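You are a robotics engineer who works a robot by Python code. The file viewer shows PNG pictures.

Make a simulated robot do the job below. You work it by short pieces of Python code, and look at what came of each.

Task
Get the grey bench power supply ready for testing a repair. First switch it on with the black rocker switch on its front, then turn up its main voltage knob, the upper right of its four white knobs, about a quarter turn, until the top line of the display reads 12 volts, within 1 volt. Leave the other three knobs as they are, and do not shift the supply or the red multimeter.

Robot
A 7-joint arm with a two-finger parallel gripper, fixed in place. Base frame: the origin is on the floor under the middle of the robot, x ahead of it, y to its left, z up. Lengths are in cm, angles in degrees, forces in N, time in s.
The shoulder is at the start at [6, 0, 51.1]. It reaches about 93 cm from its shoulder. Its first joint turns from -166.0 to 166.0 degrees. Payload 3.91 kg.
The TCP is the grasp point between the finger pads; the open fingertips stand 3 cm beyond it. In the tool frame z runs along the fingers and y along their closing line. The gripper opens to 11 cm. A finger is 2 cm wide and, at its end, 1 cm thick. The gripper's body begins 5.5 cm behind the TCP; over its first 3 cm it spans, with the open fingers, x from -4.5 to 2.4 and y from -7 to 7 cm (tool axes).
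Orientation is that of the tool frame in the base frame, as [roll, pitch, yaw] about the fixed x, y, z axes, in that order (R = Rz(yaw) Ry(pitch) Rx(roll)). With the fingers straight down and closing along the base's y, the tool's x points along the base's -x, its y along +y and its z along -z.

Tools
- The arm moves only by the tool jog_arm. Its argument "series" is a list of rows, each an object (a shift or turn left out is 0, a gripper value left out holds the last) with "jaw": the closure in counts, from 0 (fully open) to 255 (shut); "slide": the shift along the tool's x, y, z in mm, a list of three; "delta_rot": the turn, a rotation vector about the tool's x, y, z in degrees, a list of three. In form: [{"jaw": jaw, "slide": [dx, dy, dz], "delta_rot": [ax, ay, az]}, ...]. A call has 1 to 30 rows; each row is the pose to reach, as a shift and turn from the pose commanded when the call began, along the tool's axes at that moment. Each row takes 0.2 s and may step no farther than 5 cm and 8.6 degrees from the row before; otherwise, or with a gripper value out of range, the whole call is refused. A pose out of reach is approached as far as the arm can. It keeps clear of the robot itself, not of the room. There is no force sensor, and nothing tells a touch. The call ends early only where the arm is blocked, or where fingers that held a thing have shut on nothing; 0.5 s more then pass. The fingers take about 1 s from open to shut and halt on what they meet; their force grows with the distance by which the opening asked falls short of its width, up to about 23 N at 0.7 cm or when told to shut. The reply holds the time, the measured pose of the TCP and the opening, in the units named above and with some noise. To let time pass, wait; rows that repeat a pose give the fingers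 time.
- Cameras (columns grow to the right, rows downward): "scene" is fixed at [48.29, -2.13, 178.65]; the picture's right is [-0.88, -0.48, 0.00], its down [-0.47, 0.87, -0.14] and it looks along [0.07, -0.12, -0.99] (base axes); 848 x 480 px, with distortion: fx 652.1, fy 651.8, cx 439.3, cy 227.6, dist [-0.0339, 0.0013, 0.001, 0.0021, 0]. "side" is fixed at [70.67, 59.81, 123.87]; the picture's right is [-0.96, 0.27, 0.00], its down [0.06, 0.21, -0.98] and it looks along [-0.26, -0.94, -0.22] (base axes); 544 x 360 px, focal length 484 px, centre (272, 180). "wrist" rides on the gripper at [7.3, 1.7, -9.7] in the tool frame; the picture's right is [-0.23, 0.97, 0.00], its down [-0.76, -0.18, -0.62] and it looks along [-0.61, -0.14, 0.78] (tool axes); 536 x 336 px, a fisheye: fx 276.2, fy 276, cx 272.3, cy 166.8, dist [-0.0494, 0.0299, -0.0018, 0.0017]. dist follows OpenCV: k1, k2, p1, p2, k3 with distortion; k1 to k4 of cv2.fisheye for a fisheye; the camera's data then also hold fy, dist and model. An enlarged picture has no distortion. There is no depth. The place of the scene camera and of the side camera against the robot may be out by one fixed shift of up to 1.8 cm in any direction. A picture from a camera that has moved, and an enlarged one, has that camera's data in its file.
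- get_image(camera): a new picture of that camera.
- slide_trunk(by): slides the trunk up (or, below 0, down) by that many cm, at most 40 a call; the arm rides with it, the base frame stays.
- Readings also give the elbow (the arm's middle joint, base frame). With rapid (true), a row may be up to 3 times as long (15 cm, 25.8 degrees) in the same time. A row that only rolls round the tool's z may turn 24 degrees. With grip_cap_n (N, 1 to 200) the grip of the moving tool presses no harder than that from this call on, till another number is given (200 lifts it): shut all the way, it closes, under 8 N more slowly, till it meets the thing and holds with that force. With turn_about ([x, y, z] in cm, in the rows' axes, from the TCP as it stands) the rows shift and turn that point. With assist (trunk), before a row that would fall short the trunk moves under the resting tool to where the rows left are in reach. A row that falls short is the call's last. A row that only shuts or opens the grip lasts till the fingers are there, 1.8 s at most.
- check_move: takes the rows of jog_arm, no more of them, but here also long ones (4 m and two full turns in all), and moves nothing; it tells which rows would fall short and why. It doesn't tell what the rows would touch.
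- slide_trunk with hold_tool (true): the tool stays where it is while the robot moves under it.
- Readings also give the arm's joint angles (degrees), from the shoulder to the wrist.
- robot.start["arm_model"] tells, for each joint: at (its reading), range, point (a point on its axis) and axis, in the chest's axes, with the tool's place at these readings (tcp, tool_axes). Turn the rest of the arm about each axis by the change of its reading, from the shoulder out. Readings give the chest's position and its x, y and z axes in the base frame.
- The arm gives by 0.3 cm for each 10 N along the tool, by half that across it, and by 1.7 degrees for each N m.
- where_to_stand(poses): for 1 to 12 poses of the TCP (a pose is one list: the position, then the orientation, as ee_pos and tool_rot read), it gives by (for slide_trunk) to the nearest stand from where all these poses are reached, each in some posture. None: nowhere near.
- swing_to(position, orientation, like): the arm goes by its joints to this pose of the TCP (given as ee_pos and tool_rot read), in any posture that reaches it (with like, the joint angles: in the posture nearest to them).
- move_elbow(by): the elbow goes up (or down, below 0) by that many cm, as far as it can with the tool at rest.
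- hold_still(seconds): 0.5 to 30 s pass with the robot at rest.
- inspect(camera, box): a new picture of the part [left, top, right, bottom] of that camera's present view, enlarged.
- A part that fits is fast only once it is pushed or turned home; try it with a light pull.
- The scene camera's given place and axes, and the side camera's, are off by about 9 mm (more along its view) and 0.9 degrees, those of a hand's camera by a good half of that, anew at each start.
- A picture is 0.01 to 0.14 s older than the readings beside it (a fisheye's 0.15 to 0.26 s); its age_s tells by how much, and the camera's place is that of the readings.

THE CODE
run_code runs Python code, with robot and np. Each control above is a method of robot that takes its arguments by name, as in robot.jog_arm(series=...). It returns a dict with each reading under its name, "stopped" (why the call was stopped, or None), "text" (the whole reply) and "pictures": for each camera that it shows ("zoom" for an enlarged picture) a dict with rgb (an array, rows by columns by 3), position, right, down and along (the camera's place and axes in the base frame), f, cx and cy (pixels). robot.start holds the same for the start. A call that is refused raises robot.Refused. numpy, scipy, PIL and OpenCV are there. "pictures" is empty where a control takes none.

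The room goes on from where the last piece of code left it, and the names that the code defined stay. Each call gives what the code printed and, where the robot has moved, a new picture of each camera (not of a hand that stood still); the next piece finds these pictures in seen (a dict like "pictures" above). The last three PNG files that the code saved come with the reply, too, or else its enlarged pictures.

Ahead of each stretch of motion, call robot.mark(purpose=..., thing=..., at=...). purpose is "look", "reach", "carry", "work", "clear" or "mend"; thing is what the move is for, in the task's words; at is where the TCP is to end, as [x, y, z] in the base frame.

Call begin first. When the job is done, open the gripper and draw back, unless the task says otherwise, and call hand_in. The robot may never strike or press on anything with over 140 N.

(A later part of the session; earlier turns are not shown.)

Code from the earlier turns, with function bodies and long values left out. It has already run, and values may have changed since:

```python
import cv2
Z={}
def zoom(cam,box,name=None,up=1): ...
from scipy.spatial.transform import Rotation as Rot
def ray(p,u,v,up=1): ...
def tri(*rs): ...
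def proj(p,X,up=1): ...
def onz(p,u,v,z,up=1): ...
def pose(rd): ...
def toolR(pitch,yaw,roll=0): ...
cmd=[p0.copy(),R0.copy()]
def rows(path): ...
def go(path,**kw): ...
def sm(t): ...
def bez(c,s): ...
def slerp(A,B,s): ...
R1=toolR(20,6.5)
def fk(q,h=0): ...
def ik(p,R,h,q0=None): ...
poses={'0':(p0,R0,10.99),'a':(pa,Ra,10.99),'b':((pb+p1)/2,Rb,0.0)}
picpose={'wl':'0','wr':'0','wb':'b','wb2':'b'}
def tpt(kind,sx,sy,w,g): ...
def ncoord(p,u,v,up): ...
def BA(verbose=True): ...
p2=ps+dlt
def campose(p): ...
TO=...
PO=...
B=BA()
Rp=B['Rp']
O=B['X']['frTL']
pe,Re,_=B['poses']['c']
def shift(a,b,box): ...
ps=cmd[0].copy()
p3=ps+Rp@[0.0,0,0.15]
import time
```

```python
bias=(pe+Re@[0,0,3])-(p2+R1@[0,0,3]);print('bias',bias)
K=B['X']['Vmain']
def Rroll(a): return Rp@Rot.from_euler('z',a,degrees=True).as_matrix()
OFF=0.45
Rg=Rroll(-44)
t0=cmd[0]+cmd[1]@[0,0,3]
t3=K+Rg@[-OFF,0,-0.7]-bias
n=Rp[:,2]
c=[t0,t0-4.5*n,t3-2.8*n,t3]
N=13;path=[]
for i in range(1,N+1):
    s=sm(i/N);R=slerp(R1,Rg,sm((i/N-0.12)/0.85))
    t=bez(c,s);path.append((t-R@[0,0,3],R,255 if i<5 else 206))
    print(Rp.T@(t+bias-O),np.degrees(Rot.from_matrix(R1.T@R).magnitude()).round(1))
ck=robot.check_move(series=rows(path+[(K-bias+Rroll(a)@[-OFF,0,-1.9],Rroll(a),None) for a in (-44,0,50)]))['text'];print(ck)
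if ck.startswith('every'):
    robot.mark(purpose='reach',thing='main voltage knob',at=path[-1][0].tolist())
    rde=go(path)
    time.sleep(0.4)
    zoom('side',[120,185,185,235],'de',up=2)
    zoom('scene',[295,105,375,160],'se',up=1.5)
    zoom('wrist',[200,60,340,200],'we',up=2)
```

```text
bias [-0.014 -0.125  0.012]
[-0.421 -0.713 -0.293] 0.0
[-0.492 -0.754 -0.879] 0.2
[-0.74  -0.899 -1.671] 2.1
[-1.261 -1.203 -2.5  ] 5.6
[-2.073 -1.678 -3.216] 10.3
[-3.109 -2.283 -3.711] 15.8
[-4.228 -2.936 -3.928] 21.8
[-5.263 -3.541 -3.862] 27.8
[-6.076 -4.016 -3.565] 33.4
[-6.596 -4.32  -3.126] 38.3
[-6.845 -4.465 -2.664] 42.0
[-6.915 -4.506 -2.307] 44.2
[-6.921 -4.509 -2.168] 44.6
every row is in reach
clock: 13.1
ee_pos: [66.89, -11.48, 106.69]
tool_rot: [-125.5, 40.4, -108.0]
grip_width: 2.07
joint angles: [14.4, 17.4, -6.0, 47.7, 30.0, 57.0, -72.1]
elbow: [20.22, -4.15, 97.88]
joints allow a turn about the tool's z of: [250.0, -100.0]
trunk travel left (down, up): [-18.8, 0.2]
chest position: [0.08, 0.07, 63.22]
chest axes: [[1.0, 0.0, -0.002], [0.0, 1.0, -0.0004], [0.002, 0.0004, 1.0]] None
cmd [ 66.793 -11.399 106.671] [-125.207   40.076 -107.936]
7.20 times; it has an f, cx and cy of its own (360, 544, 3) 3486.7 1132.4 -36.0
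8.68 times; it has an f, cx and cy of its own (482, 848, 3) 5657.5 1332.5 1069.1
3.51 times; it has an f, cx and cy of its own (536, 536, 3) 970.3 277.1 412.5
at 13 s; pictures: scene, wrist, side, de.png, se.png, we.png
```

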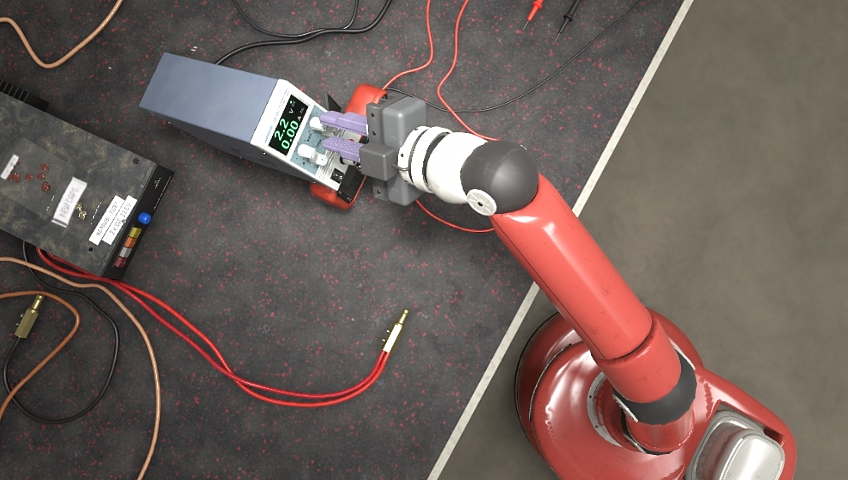

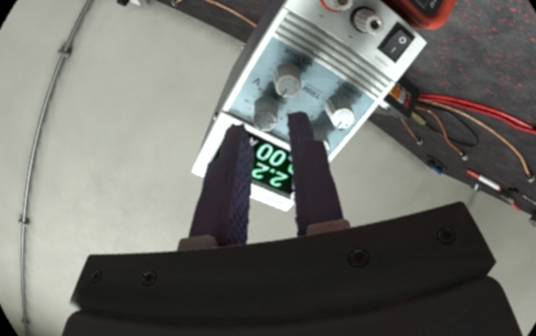

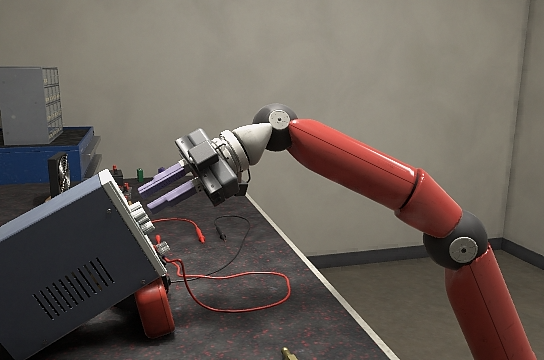

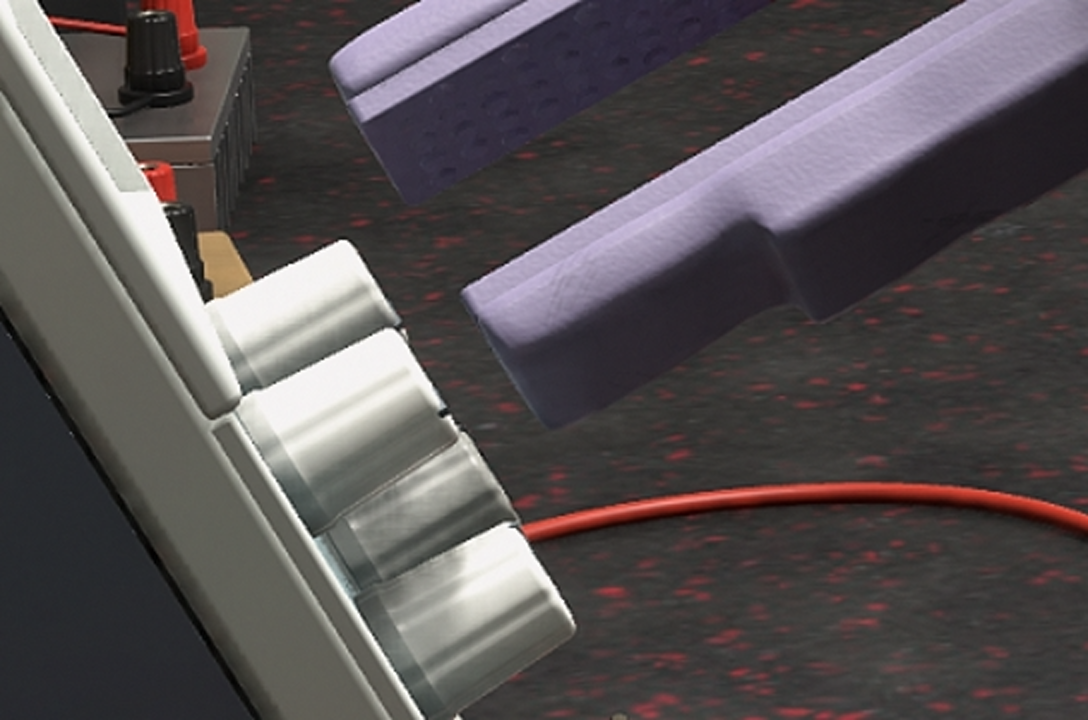

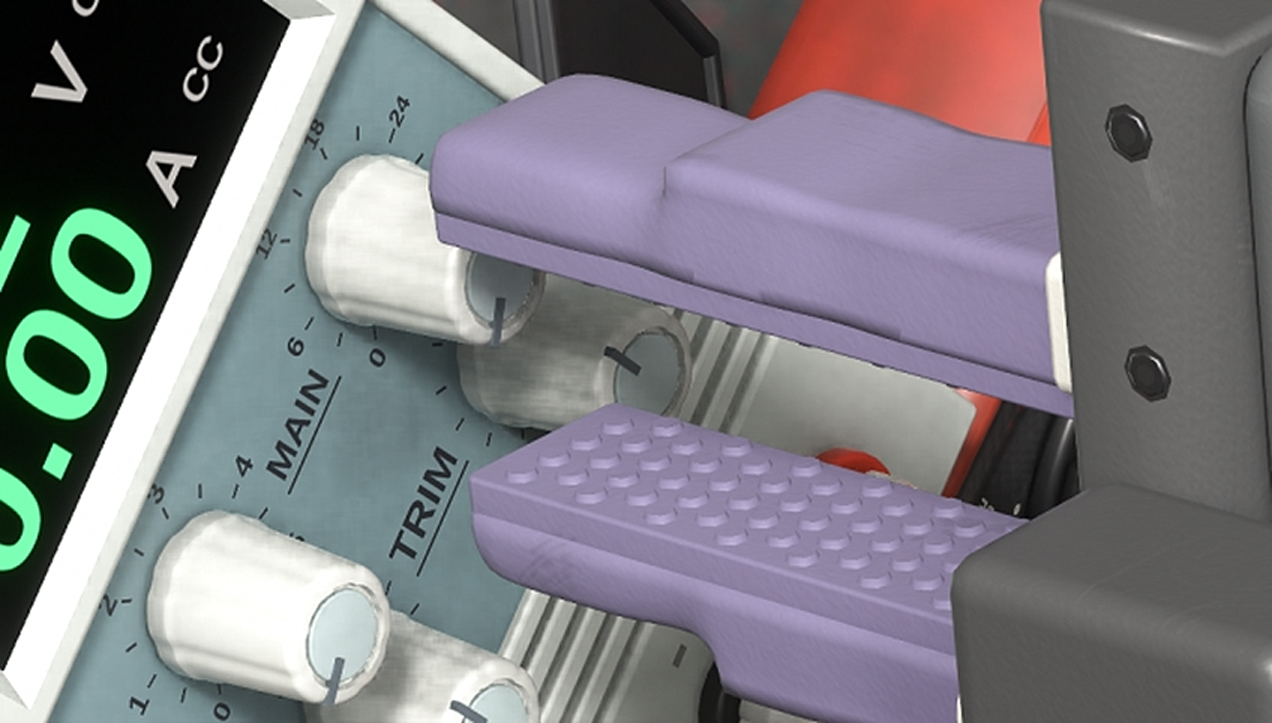

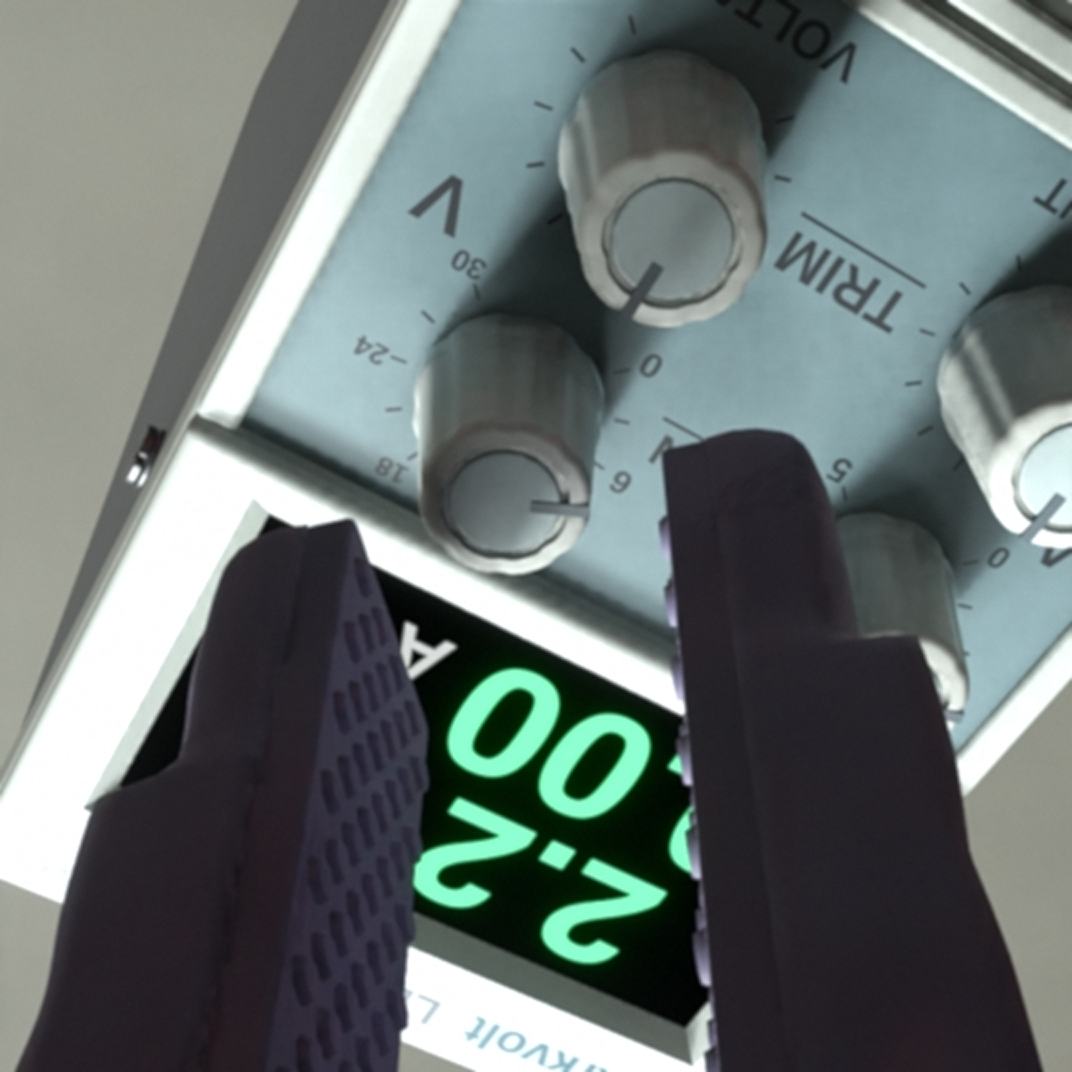

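```python
pe_,Re_=pose(rde)
poses['e']=((pe_+cmd[0])/2,slerp(Re_,cmd[1],.5),2.13);picpose['we']='e'
TO+=[('se',438,241,1.5,'e','pad',-1,-1,.02),('se',469,476,1.5,'e','pad',-1,1,.02),('se',612,402,1.5,'e','pad',1,1,.02),('se',667,165,1.5,'e','step',-1,-1,.05),('se',820,89,1.5,'e','step',1,-1,.05),
('de',358,123,2,'e','pad',-1,-1,.02),('de',409,205,2,'e','pad',1,-1,.02),('de',459,292,2,'e','pad',-1,1,.02),('de',820,323,2,'e','step',1,1,.04),('de',773,233,2,'e','step',-1,1,.04),
('we',354,518,2,'e','pad',1,-1,.02),('we',663,450,2,'e','pad',1,1,.02),('we',918,636,2,'e','step',1,1,.03),('we',89,805,2,'e','step',1,-1,.03)]
PO+=[('we',503,502,2,'Vmain',.01),('we',671,240,2,'Vtrim',.01),('de',376,281,2,'Vmain',.04),('de',549,579,2,'Atrim',.04),('de',429,381,2,'Amain',.05)]
B=BA()
Rp=B['Rp'];O=B['X']['frTL'];pe,Re,_=B['poses']['e'];K=B['X']['Vmain']
print('knob in tool',Re.T@(K-pe),'axis',Re.T@Rp[:,2])
print('bias',(pe+Re@[0,0,3])-(cmd[0]+cmd[1]@[0,0,3]))
```

```text
cost 74.12434970463825 x [-0.715  1.059 -0.089  1.44  -0.272  0.495  0.352 -0.439  0.373  0.696  0.448 -0.474 -0.034  0.131  0.509 -0.164  0.172  0.336 -0.56   0.786  0.575] g [  0.953   0.995   1.346   0.078   0.545   1.418  -4.823 -20.287]
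res ('sc', 316, 430, 1.5, 'c', 'pad', -1, 0, 0.02) 2.0
res ('dc', 624, 21, 2, 'c', 'step', -1, 1, 0.04) 2.3
res ('se', 438, 241, 1.5, 'e', 'pad', -1, -1, 0.02) 2.7
res ('se', 469, 476, 1.5, 'e', 'pad', -1, 1, 0.02) 2.7
res ('se', 612, 402, 1.5, 'e', 'pad', 1, 1, 0.02) 2.5
res ('de', 358, 123, 2, 'e', 'pad', -1, -1, 0.02) 3.2
res ('de', 459, 292, 2, 'e', 'pad', -1, 1, 0.02) 3.2
res ('we', 354, 518, 2, 'e', 'pad', 1, -1, 0.02) 2.4
res ('we', 663, 450, 2, 'e', 'pad', 1, 1, 0.02) 3.2
res ('we', 89, 805, 2, 'e', 'step', 1, -1, 0.03) 3.8
pitch 26.145942435708154 yaw 6.4554060124167885 y [-0.115  0.993 -0.005]
0 [33.566 -4.057 83.15 ] [-179.931   -0.096  179.89 ]
a [33.592 -4.022 95.364] [-179.968   -0.061  179.886]
b [ 60.044 -10.64  101.608] [-179.749   69.5   -173.303]
c [ 64.096  -8.009 100.271] [-179.231   70.186 -172.974]
e [ 66.715 -11.407 106.651] [-125.518   40.261 -107.908]
Amain [ 69.552  -7.903 104.796] panel [-6.608 -1.245 -1.473] tool [-2.012  2.422  3.722]
Atrim [ 68.528  -8.03  102.699] panel [-4.271 -1.243 -1.475] tool [-0.324  4.039  3.727]
I [67.331 -7.671 97.756] panel [ 0.67  -0.725 -0.328] tool [2.891 7.821 4.892]
O [67.126 -7.695 96.974] panel [ 1.463 -0.721 -0.169] tool [3.461 8.37  5.053]
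Vmain [ 69.962 -11.447 104.818] panel [-6.612 -4.813 -1.474] tool [ 0.452 -0.159  3.698]
Vtrim [ 68.939 -11.575 102.721] panel [-4.275 -4.812 -1.475] tool [2.139 1.457 3.704]
bezBL [ 71.313  -5.558 105.37 ] panel [-8.022  0.88   0.081] tool [-4.499  2.97   5.286]
blueBL [ 69.14   -6.11  100.539] panel [-2.705  0.604  0.216] tool [-0.466  6.445  5.434]
blueBR [ 69.966 -13.257 100.574] panel [-2.705 -6.59   0.217] tool [4.507 1.246 5.39 ]
cornBL [66.892 -6.076 96.046] panel [2.309 0.918 0.195] tool [ 2.941 10.138  5.43 ]
cornBR [ 67.795 -13.875  96.084] panel [ 2.309 -6.933  0.197] tool [8.367 4.464 5.383]
cornTL [ 73.732  -5.177 110.138] panel [-13.381   0.957   0.177] tool [-8.424 -0.679  5.366]
cornTR [ 74.635 -13.007 110.177] panel [-13.38   -6.925   0.176] tool [-2.976 -6.374  5.315]
frBL [66.957 -6.991 96.404] panel [ 2.01  -0.     0.002] tool [3.359 9.269 5.231]
frBR [67.12  -8.413 96.415] panel [ 2.007 -1.431  0.   ] tool [4.346 8.233 5.22 ]
frTL [67.833 -6.881 98.21 ] panel [0. 0. 0.] tool [1.906 7.879 5.222]
frTR [67.995 -8.306 98.216] panel [ 0.002 -1.434 -0.002] tool [2.899 6.844 5.211]
neg [ 66.251 -10.188  98.237] panel [ 0.849 -3.104 -1.758] tool [4.661 6.235 3.448]
pos [ 66.473 -12.127  98.237] panel [ 0.859 -5.056 -1.755] tool [6.018 4.831 3.438]
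rockTL [67.397 -7.14  98.089] panel [ 0.313 -0.206 -0.363] tool [2.274 7.949 4.859]
rockTR [67.513 -8.169 98.092] panel [ 0.317 -1.242 -0.364] tool [2.993 7.203 4.852]
screwB [70.247 -5.581 95.177] panel [1.595 1.029 3.62 ] tool [2.356 9.702 8.854]
screwT [ 74.097  -5.085 106.001] panel [-9.832  1.027  2.334] tool [-5.904  1.81   7.534]
knob in tool [ 0.452 -0.159  3.698] axis [ 0.002 -0.007  1.   ]
bias [-0.083  0.008 -0.027]
at 13 s; pictures: none, as the robot has not moved
```

```python
def tpt(kind,sx,sy,w,g):
    if kind=='pad': return np.array([sx*g[0],sy*(w/2+0.02),3])
    if kind=='step': return np.array([sx*g[1],sy*(w/2+g[2]),g[3]])
    if kind=='scr': return np.array([sx*g[4],sy*(w/2+g[5]),g[6]])
    if kind=='sph': return np.array([0,0,g[7]])
poses['e']=(*poses['e'][:2],2.2)
B=BA(False)
Rp=B['Rp'];O=B['X']['frTL'];pe,Re,_=B['poses']['e'];K=B['X']['Vmain']
print('knob in tool',Re.T@(K-pe),'axis',Re.T@Rp[:,2],B['g'],B['W'][0])
bias=(pe+Re@[0,0,3])-(cmd[0]+cmd[1]@[0,0,3]);print(bias)
tw,Rw=B['W']
def wz(n,u,v,z,up=2):
    d=Rw@ncoord(Z[n],u,v,up);return tw+d*(z-tw[2])/d[2]
print(wz('we',354,518,3),wz('we',663,450,3),wz('we',503,502,3.7),wz('wc',497,559,3),wz('we',918,636,.07),wz('we',89,805,.07),wz('wc',748,781,.07),wz('wc',233,883,.07))
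print('knob top edges',wz('we',421,515,3.8),wz('we',590,485,3.8),'base',wz('we',414,410,5.2),wz('we',604,385,5.2))
```

```text
knob in tool [ 0.455 -0.161  3.701] axis [ 0.002 -0.005  1.   ] [  0.959   1.001   1.346   0.065   0.546   1.453  -4.841 -20.341] [ 7.288  1.842 -9.234]
[-0.041 -0.014 -0.017]
[ 0.951 -1.119  3.   ] [0.963 1.132 3.   ] [ 0.458 -0.162  3.7  ] [ 0.953 -0.019  3.   ] [0.997 2.477 0.07 ] [ 0.959 -2.548  0.07 ] [1.004 1.321 0.07 ] [ 1.002 -1.33   0.07 ]
knob top edges [ 0.442 -0.811  3.8  ] [0.392 0.494 3.8  ] base [ 0.647 -0.887  5.2  ] [0.502 0.657 5.2  ]
at 13 s; pictures: none, as the robot has not moved
```

```python
ps=cmd[0].copy();Rg=cmd[1].copy()
path=[(ps+Rg@[0,-0.16*min(1,2*s),1.75*s],Rg,None) for s in sm(np.arange(1,6)/5)]
robot.mark(purpose='reach',thing='main voltage knob',at=path[-1][0].tolist())
rdf=go(path);time.sleep(0.4)
zoom('side',[120,185,185,235],'df',up=2)
zoom('scene',[295,105,375,160],'sf',up=1.5)
zoom('wrist',[200,60,340,200],'wf',up=2)
```

```text
clock: 14.3
ee_pos: [68.42, -11.47, 106.04]
tool_rot: [-125.2, 40.0, -107.9]
grip_width: 2.07
joint angles: [13.8, 19.9, -6.0, 45.1, 29.4, 56.5, -71.6]
elbow: [21.88, -4.25, 97.22]
joints allow a turn about the tool's z of: [250.0, -100.0]
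trunk travel left (down, up): [-18.8, 0.2]
chest position: [0.09, 0.06, 63.22]
chest axes: [[1.0, 0.0, -0.0022], [0.0, 1.0, -0.0004], [0.0022, 0.0004, 1.0]] None
cmd [ 68.415 -11.33  105.999] [-125.207   40.076 -107.936]
7.20 times; it has an f, cx and cy of its own (360, 544, 3) 3486.7 1132.4 -36.0
8.68 times; it has an f, cx and cy of its own (482, 848, 3) 5657.5 1332.5 1069.1
3.51 times; it has an f, cx and cy of its own (536, 536, 3) 970.3 277.1 412.5
at 14 s; pictures: scene, wrist, side, df.png, sf.png, wf.png
```

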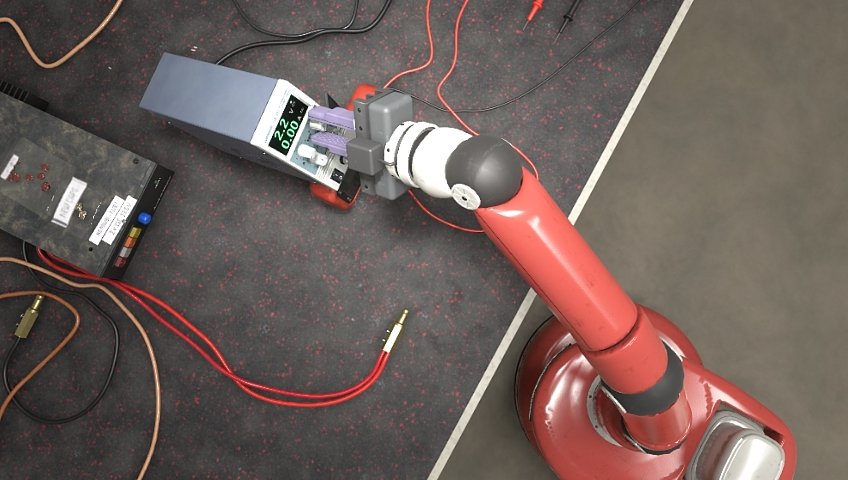

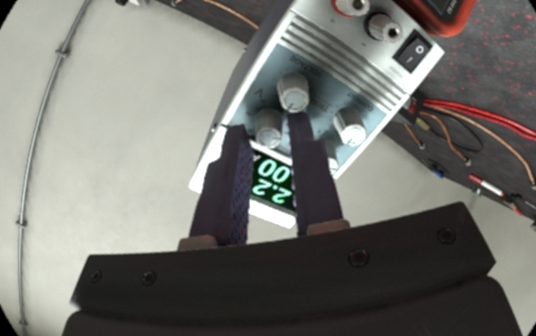

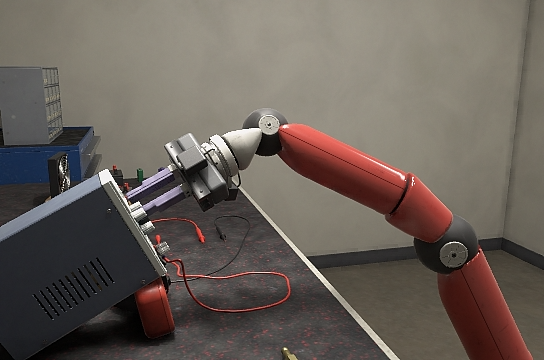

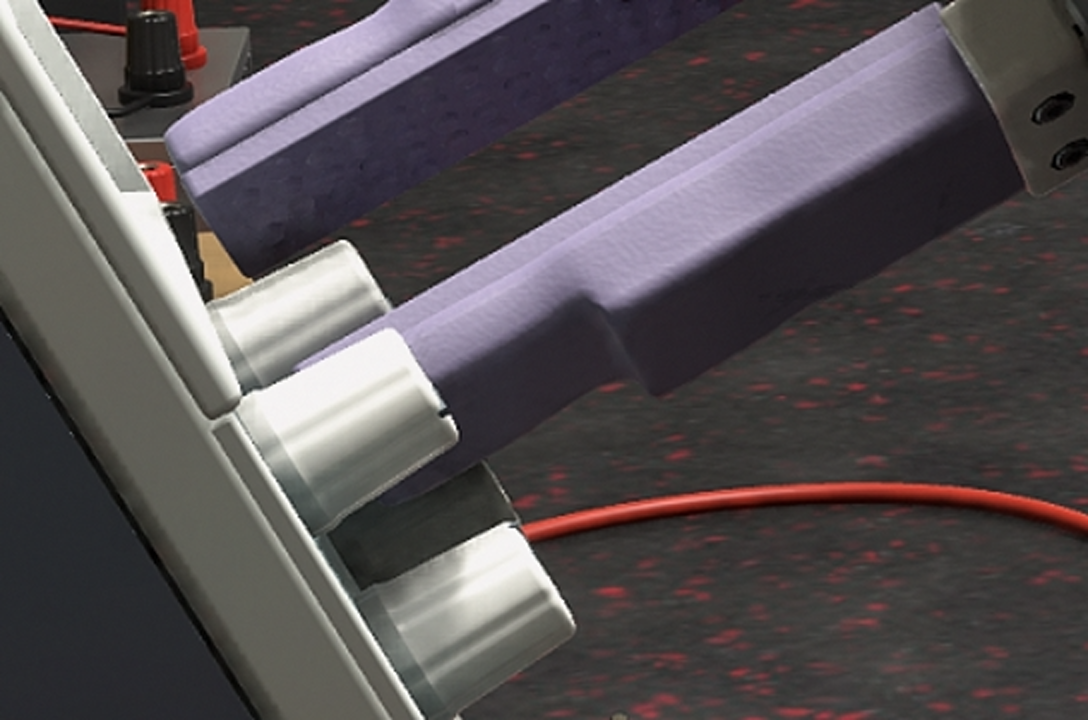

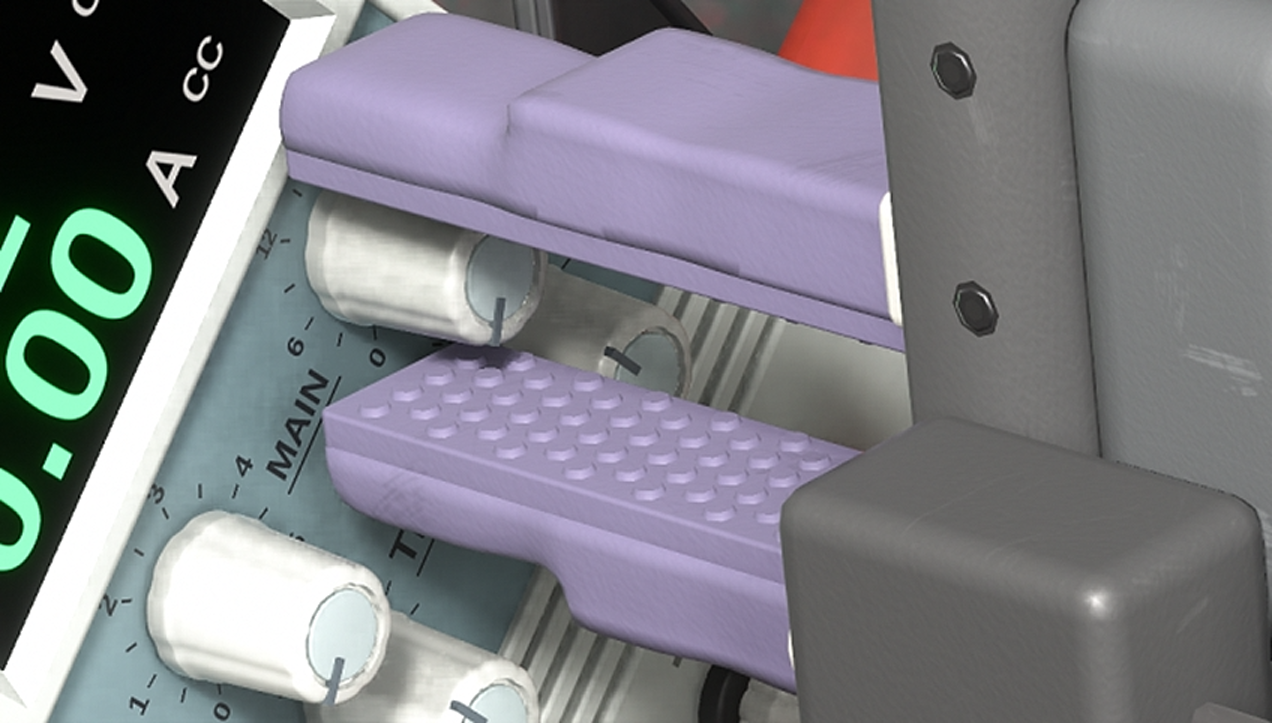

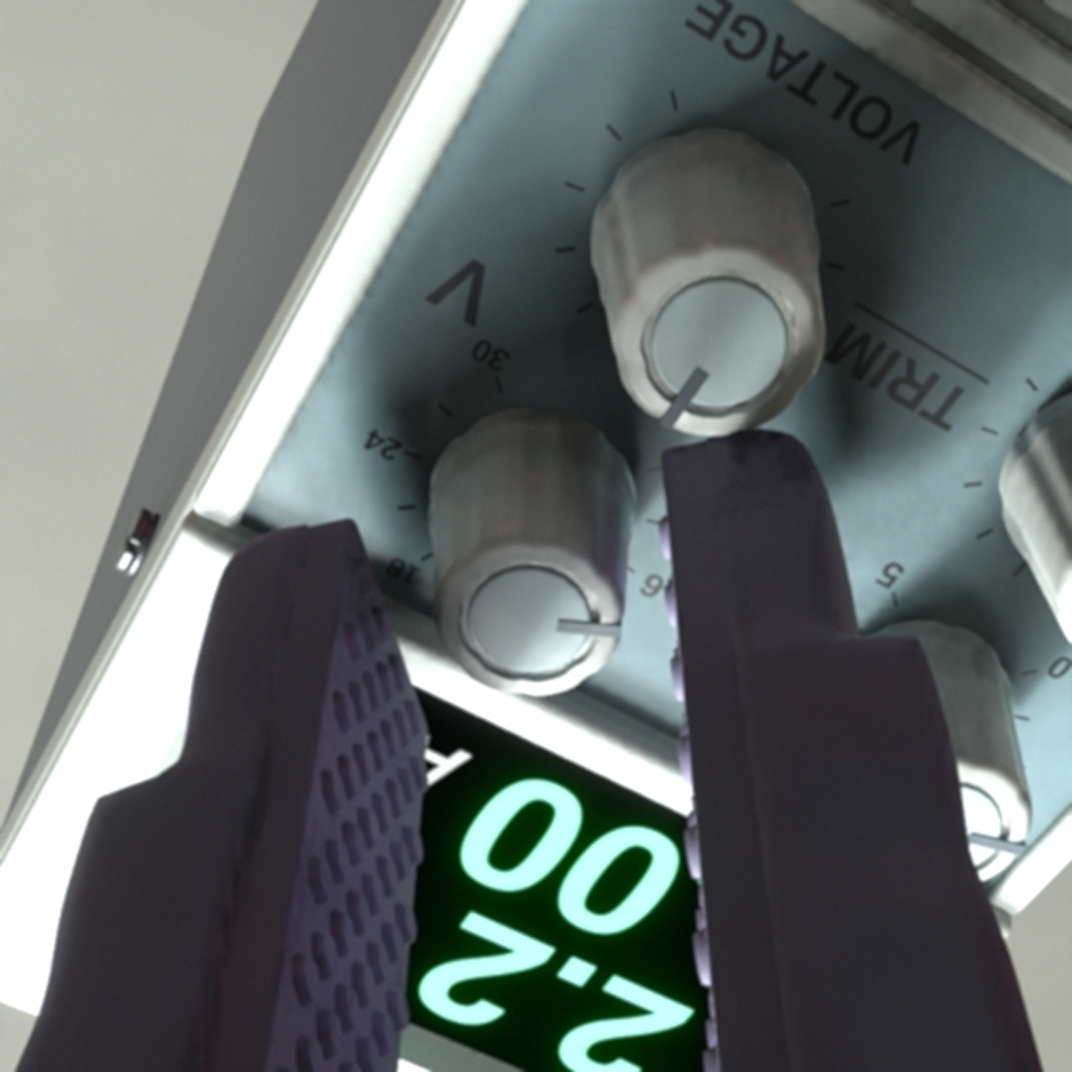

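```python
for z in (1.9,1.95,2.0): print(wz('wf',529,622,z),wz('wf',719,346,z))
kt=wz('wf',529,622,1.95)
ps=cmd[0].copy()
pg=ps+Rg@[0,kt[1],0]
robot.mark(purpose='reach',thing='main voltage knob',at=pg.tolist())
if abs(kt[1])<0.15:
    rdg=go([(pg,Rg,255)]*(2 if abs(kt[1])>0.03 else 1) if abs(kt[1])>0.03 else [(ps,Rg,255)],grip_cap_n=8);time.sleep(0.3)
    zoom('side',[120,185,185,235],'dg_',up=2)
    zoom('scene',[295,105,375,160],'sg_',up=1.5)
    zoom('wrist',[200,60,340,200],'wg',up=2)
    print(shift(Z['sf']['rgb'],Z['sg_']['rgb'],(20,300,200,470)))
```

```text
[0.484 0.061 1.9  ] [2.141 1.668 1.9  ]
[0.454 0.053 1.95 ] [2.118 1.667 1.95 ]
[0.423 0.045 2.   ] [2.095 1.667 2.   ]
clock: 15.4
ee_pos: [68.39, -11.44, 106.02]
tool_rot: [-125.5, 39.9, -108.0]
grip_width: 1.43
joint angles: [13.8, 19.9, -6.0, 45.1, 29.3, 56.7, -71.6]
elbow: [21.88, -4.25, 97.22]
joints allow a turn about the tool's z of: [250.0, -100.0]
trunk travel left (down, up): [-18.8, 0.2]
chest position: [0.08, 0.07, 63.22]
chest axes: [[1.0, 0.0, -0.0021], [0.0, 1.0, -0.0004], [0.0021, 0.0004, 1.0]] None
cmd [ 68.394 -11.294 105.966] [-125.207   40.076 -107.936]
7.20 times; it has an f, cx and cy of its own (360, 544, 3) 3486.7 1132.4 -36.0
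8.68 times; it has an f, cx and cy of its own (482, 848, 3) 5657.5 1332.5 1069.1
3.51 times; it has an f, cx and cy of its own (536, 536, 3) 970.3 277.1 412.5
[-0.1   -0.135  0.999]
at 15 s; pictures: scene, wrist, side, dg_.png, sg_.png, wg.png
```

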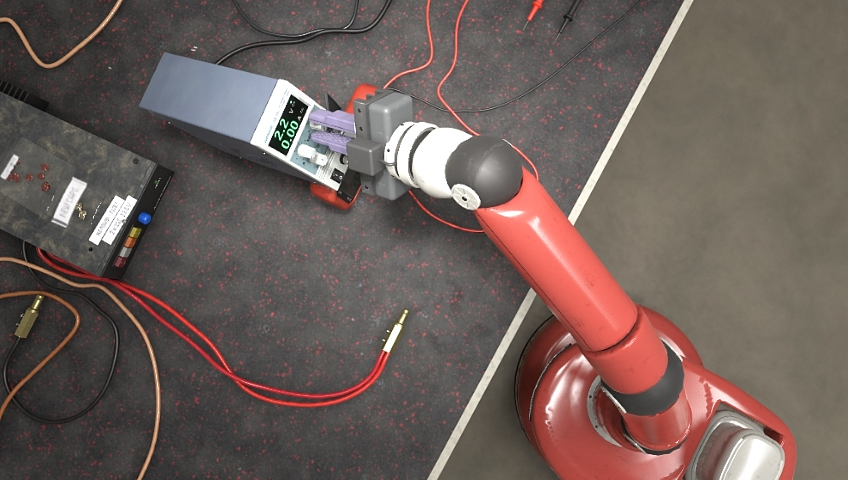

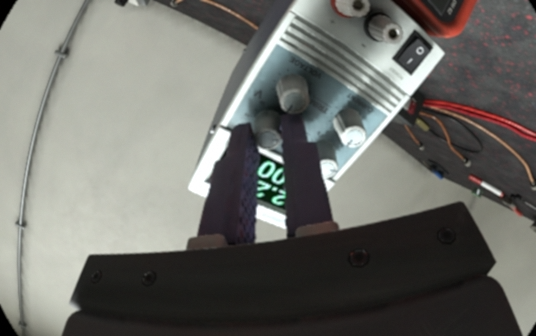

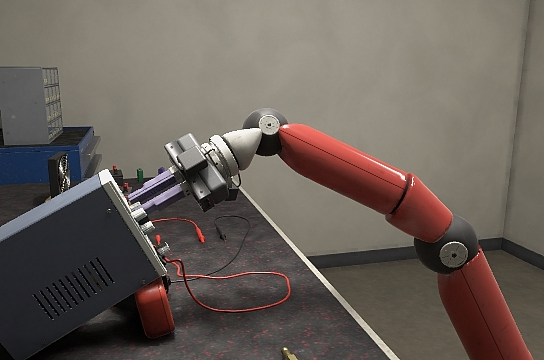

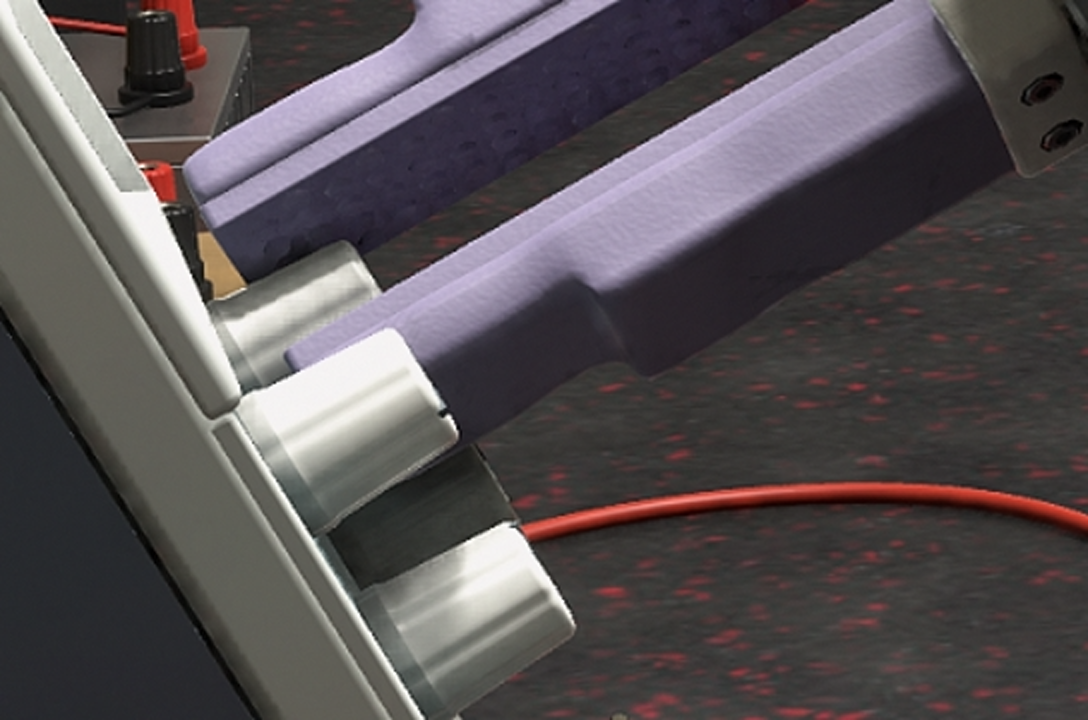

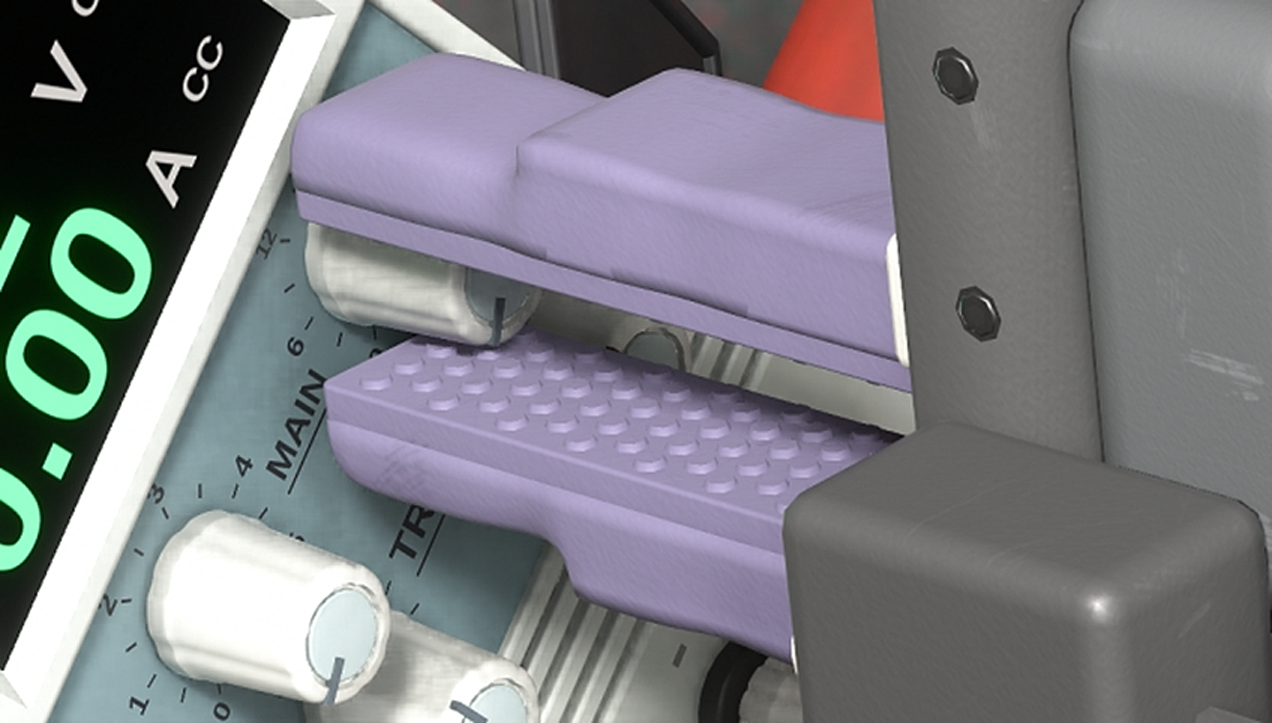

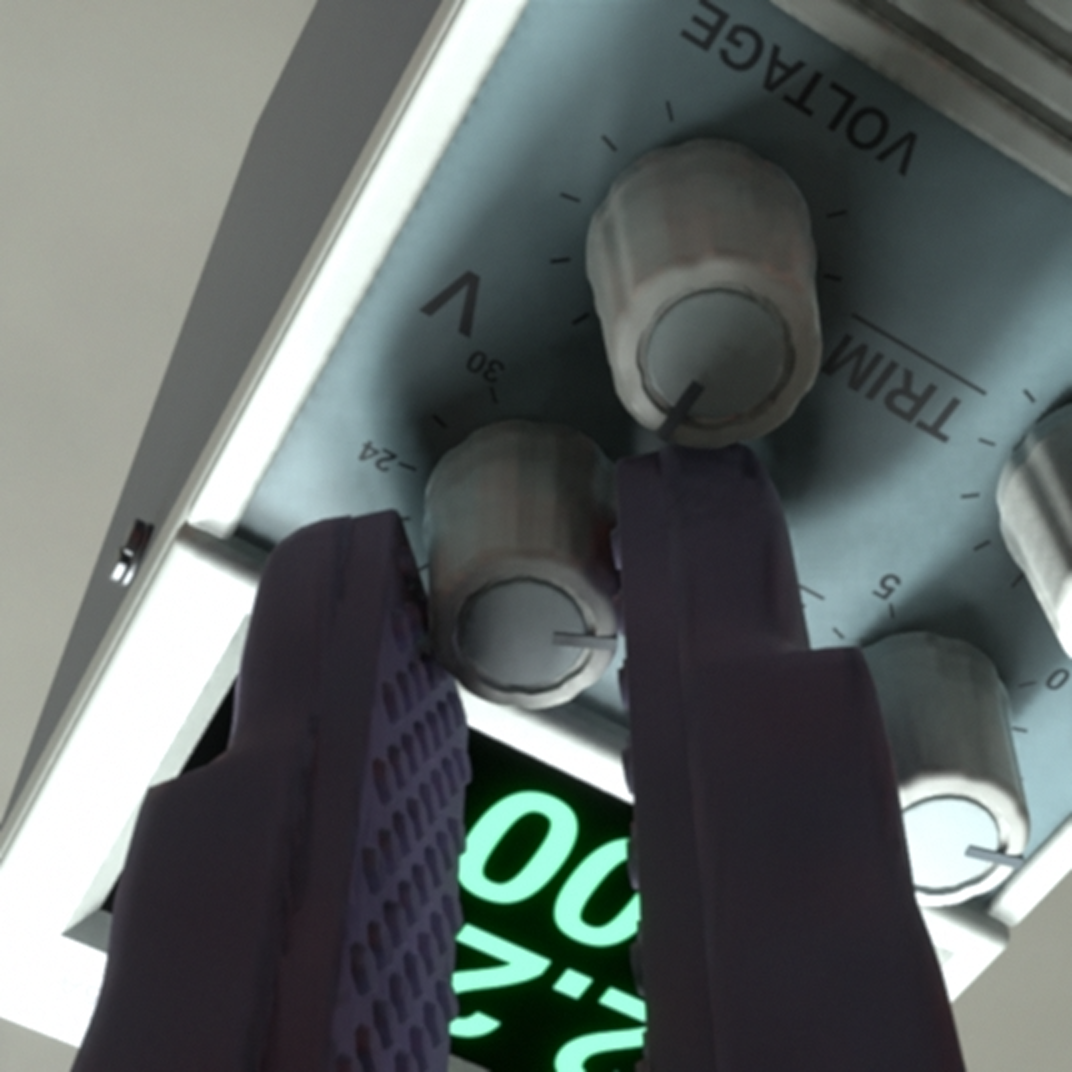

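```python
kt=wz('wg',524,635,1.93);print(kt)
piv=np.array([kt[0],0,0]);ps=cmd[0].copy();C=ps+Rg@piv
N=14;path=[]
for i in range(1,N+1):
    R=Rg@Rot.from_euler('z',88*sm(i/N),degrees=True).as_matrix()
    path.append((C-R@piv,R,None))
N=16;path=[]
for i in range(1,N+1):
    R=Rg@Rot.from_euler('z',88*sm(i/N),degrees=True).as_matrix()
    path.append((C-R@piv,R,None))
ck=robot.check_move(series=rows(path))['text'];print(ck)
if ck.startswith('every'):
    robot.mark(purpose='work',thing='main voltage knob',at=path[-1][0].tolist())
    rdh=go(path);time.sleep(0.4)
    zoom('scene',[295,105,375,160],'sh',up=1.5)
    zoom('scene',[250,80,370,190],'sh2',up=1.5)
    zoom('wrist',[200,60,340,200],'wh',up=2)
    print(shift(Z['sf']['rgb'],Z['sh']['rgb'],(20,300,200,470)))
```

```text
[ 0.373 -0.001  1.93 ]
every row is in reach
clock: 19.1
ee_pos: [68.43, -11.99, 105.96]
tool_rot: [125.1, 40.3, 121.1]
grip_width: 1.43
joint angles: [9.3, 20.4, -15.4, 45.1, 35.6, 57.7, 13.9]
elbow: [22.08, -3.83, 97.32]
joints allow a turn about the tool's z of: [160.0, -190.0]
trunk travel left (down, up): [-18.8, 0.2]
chest position: [0.1, 0.05, 63.23]
chest axes: [[1.0, 0.0, -0.0023], [0.0, 1.0, -0.0001], [0.0023, 0.0001, 1.0]] None
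cmd [ 68.453 -11.808 105.967] [125.364  40.339 121.169]
8.68 times; it has an f, cx and cy of its own (482, 848, 3) 5657.5 1332.5 1069.1
4.34 times; it has an f, cx and cy of its own (482, 848, 3) 2830.9 988.4 645.3
3.51 times; it has an f, cx and cy of its own (536, 536, 3) 970.3 277.1 412.5
[0.457 1.181 0.991]
at 19 s; pictures: scene, wrist, side, sh.png, sh2.png, wh.png
```

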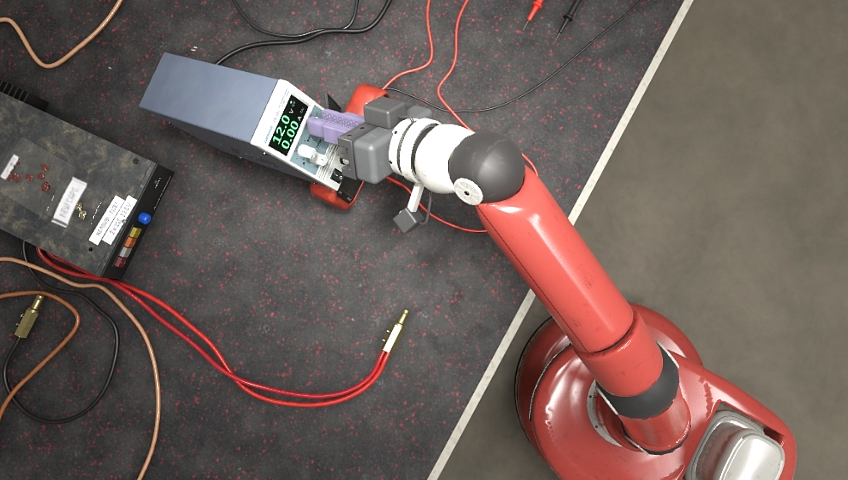

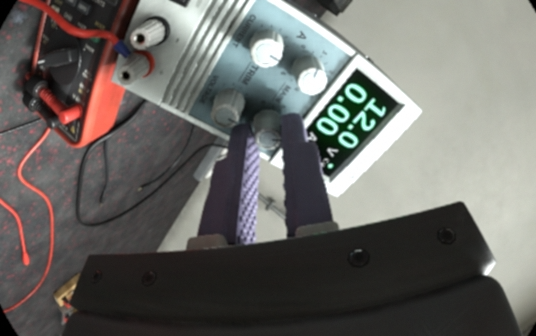

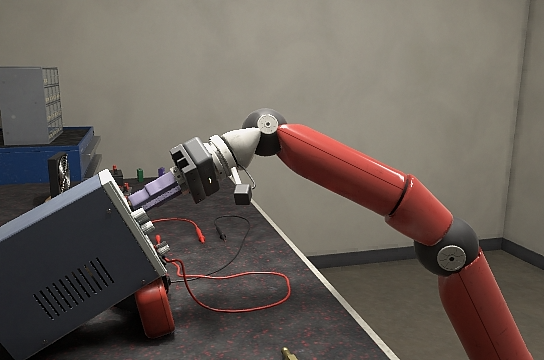

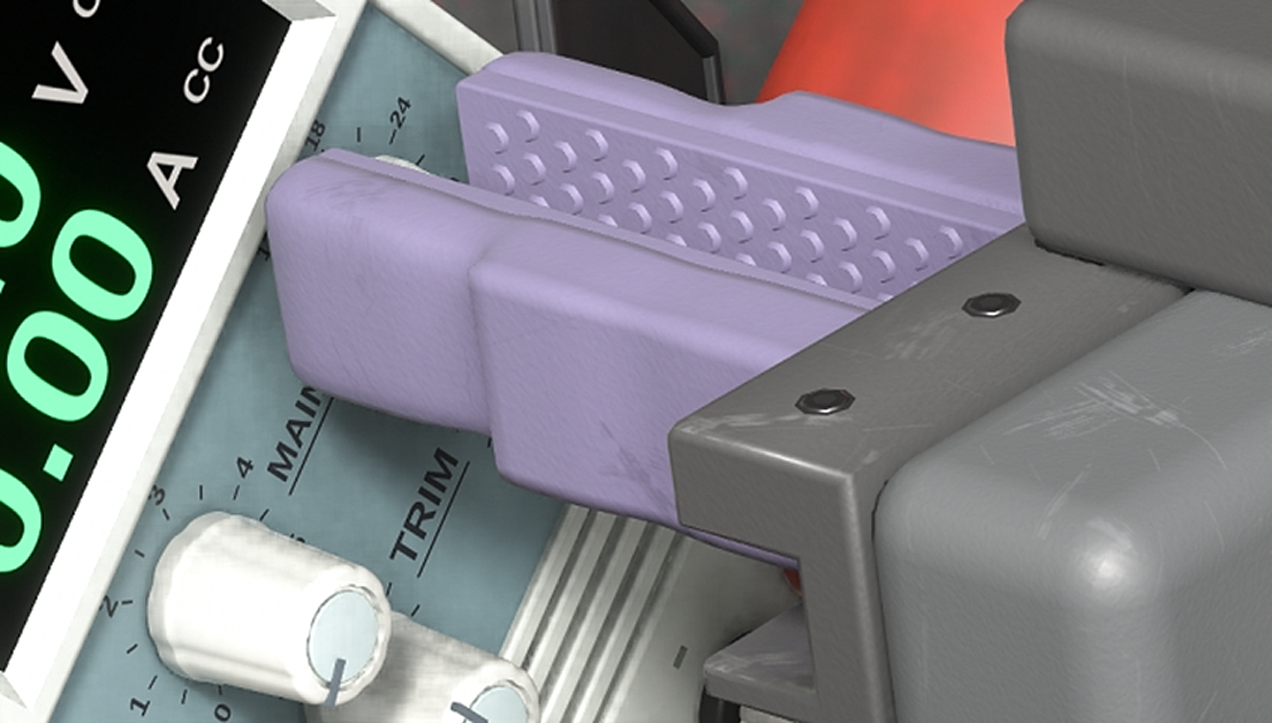

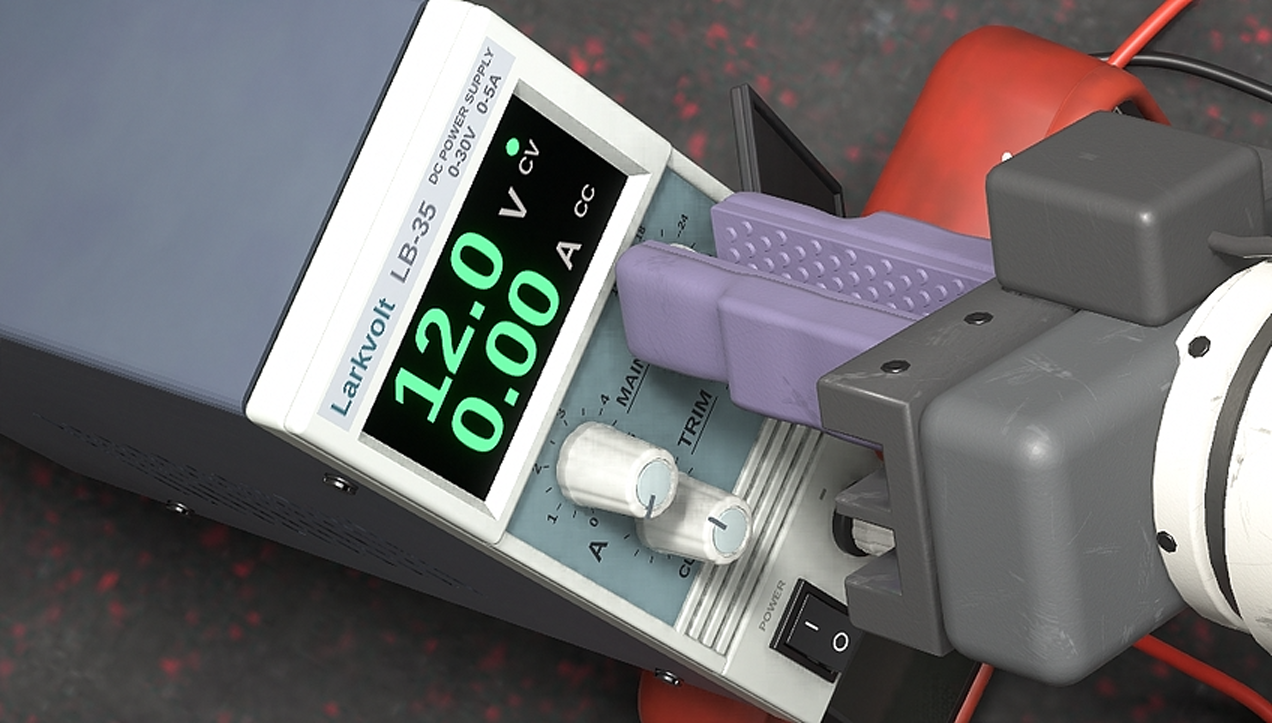

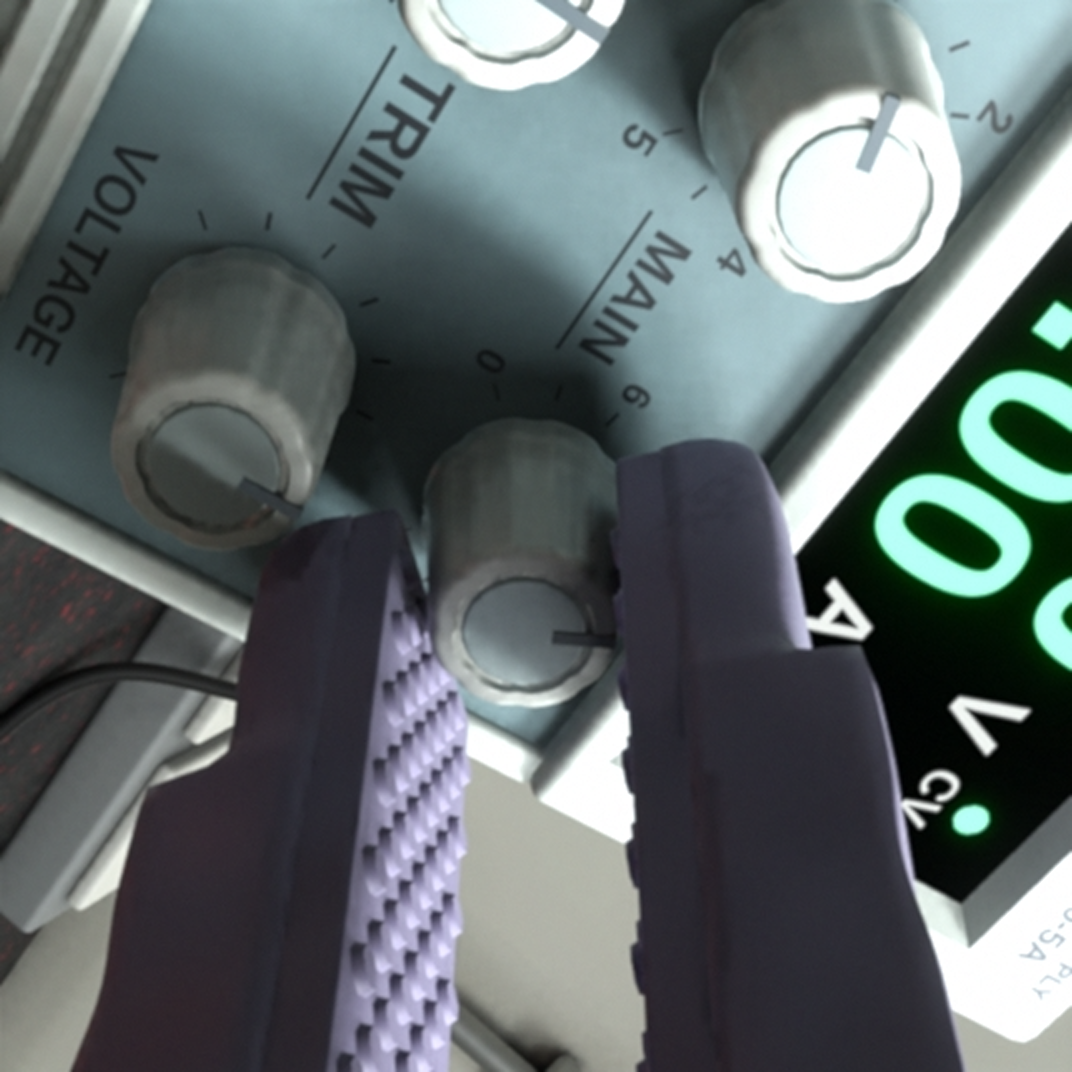

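```python
ps=cmd[0].copy();R=cmd[1].copy()
N=11
path=[(ps,R,205)]
for i in range(1,N+1):
    d=15*sm(i/N);path.append((ps-R[:,2]*d,R,205 if d<7 else 0))
ck=robot.check_move(series=rows(path))['text'];print(ck)
if ck.startswith('every'):
    robot.mark(purpose='clear',thing='main voltage knob',at=path[-1][0].tolist())
    rdi=go(path,grip_cap_n=200);time.sleep(0.5)
    zoom('scene',[240,70,420,220],'sz0',up=1.5)
    zoom('scene',[270,110,390,195],'sz1',up=1.5)
    zoom('side',[70,155,220,345],'dz0',up=2)
    print('supply',shift(Z['s0']['rgb'],Z['sz0']['rgb'],(165,150,235,280)),'meter',shift(Z['s0']['rgb'],Z['sz0']['rgb'],(400,380,520,460)),'px/cm',2077/78)
    print('side supply',shift(Z['d0']['rgb'],Z['dz0']['rgb'],(50,190,280,320)),'meter',shift(Z['d0']['rgb'],Z['dz0']['rgb'],(250,250,335,352)))
```

```text
every row is in reach
clock: 22.0
ee_pos: [54.95, -13.46, 112.57]
tool_rot: [125.2, 40.3, 121.1]
grip_width: 11.0
joint angles: [12.9, 5.0, -16.6, 53.2, 35.8, 66.8, 11.9]
elbow: [12.46, -2.38, 100.34]
joints allow a turn about the tool's z of: [160.0, -180.0]
trunk travel left (down, up): [-18.8, 0.2]
chest position: [0.12, 0.11, 63.26]
chest axes: [[1.0, 0.0, -0.0011], [0.0, 1.0, -0.0004], [0.0011, 0.0004, 1.0]] None
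cmd [ 55.078 -13.331 112.584] [125.364  40.339 121.169]
3.19 times; it has an f, cx and cy of its own (482, 848, 3) 2077.2 774.7 505.9
5.63 times; it has an f, cx and cy of its own (482, 848, 3) 3669.1 1041.6 665.6
1.89 times; it has an f, cx and cy of its own (360, 544, 3) 917.5 512.6 47.4
supply [0.093 0.271 0.993] meter [0.144 0.296 0.962] px/cm 26.628205128205128
side supply [ 0.069 -0.021  0.964] meter [ 0.126 -0.075  0.995]
at 22 s; pictures: scene, wrist, side, sz0.png, sz1.png, dz0.png
```

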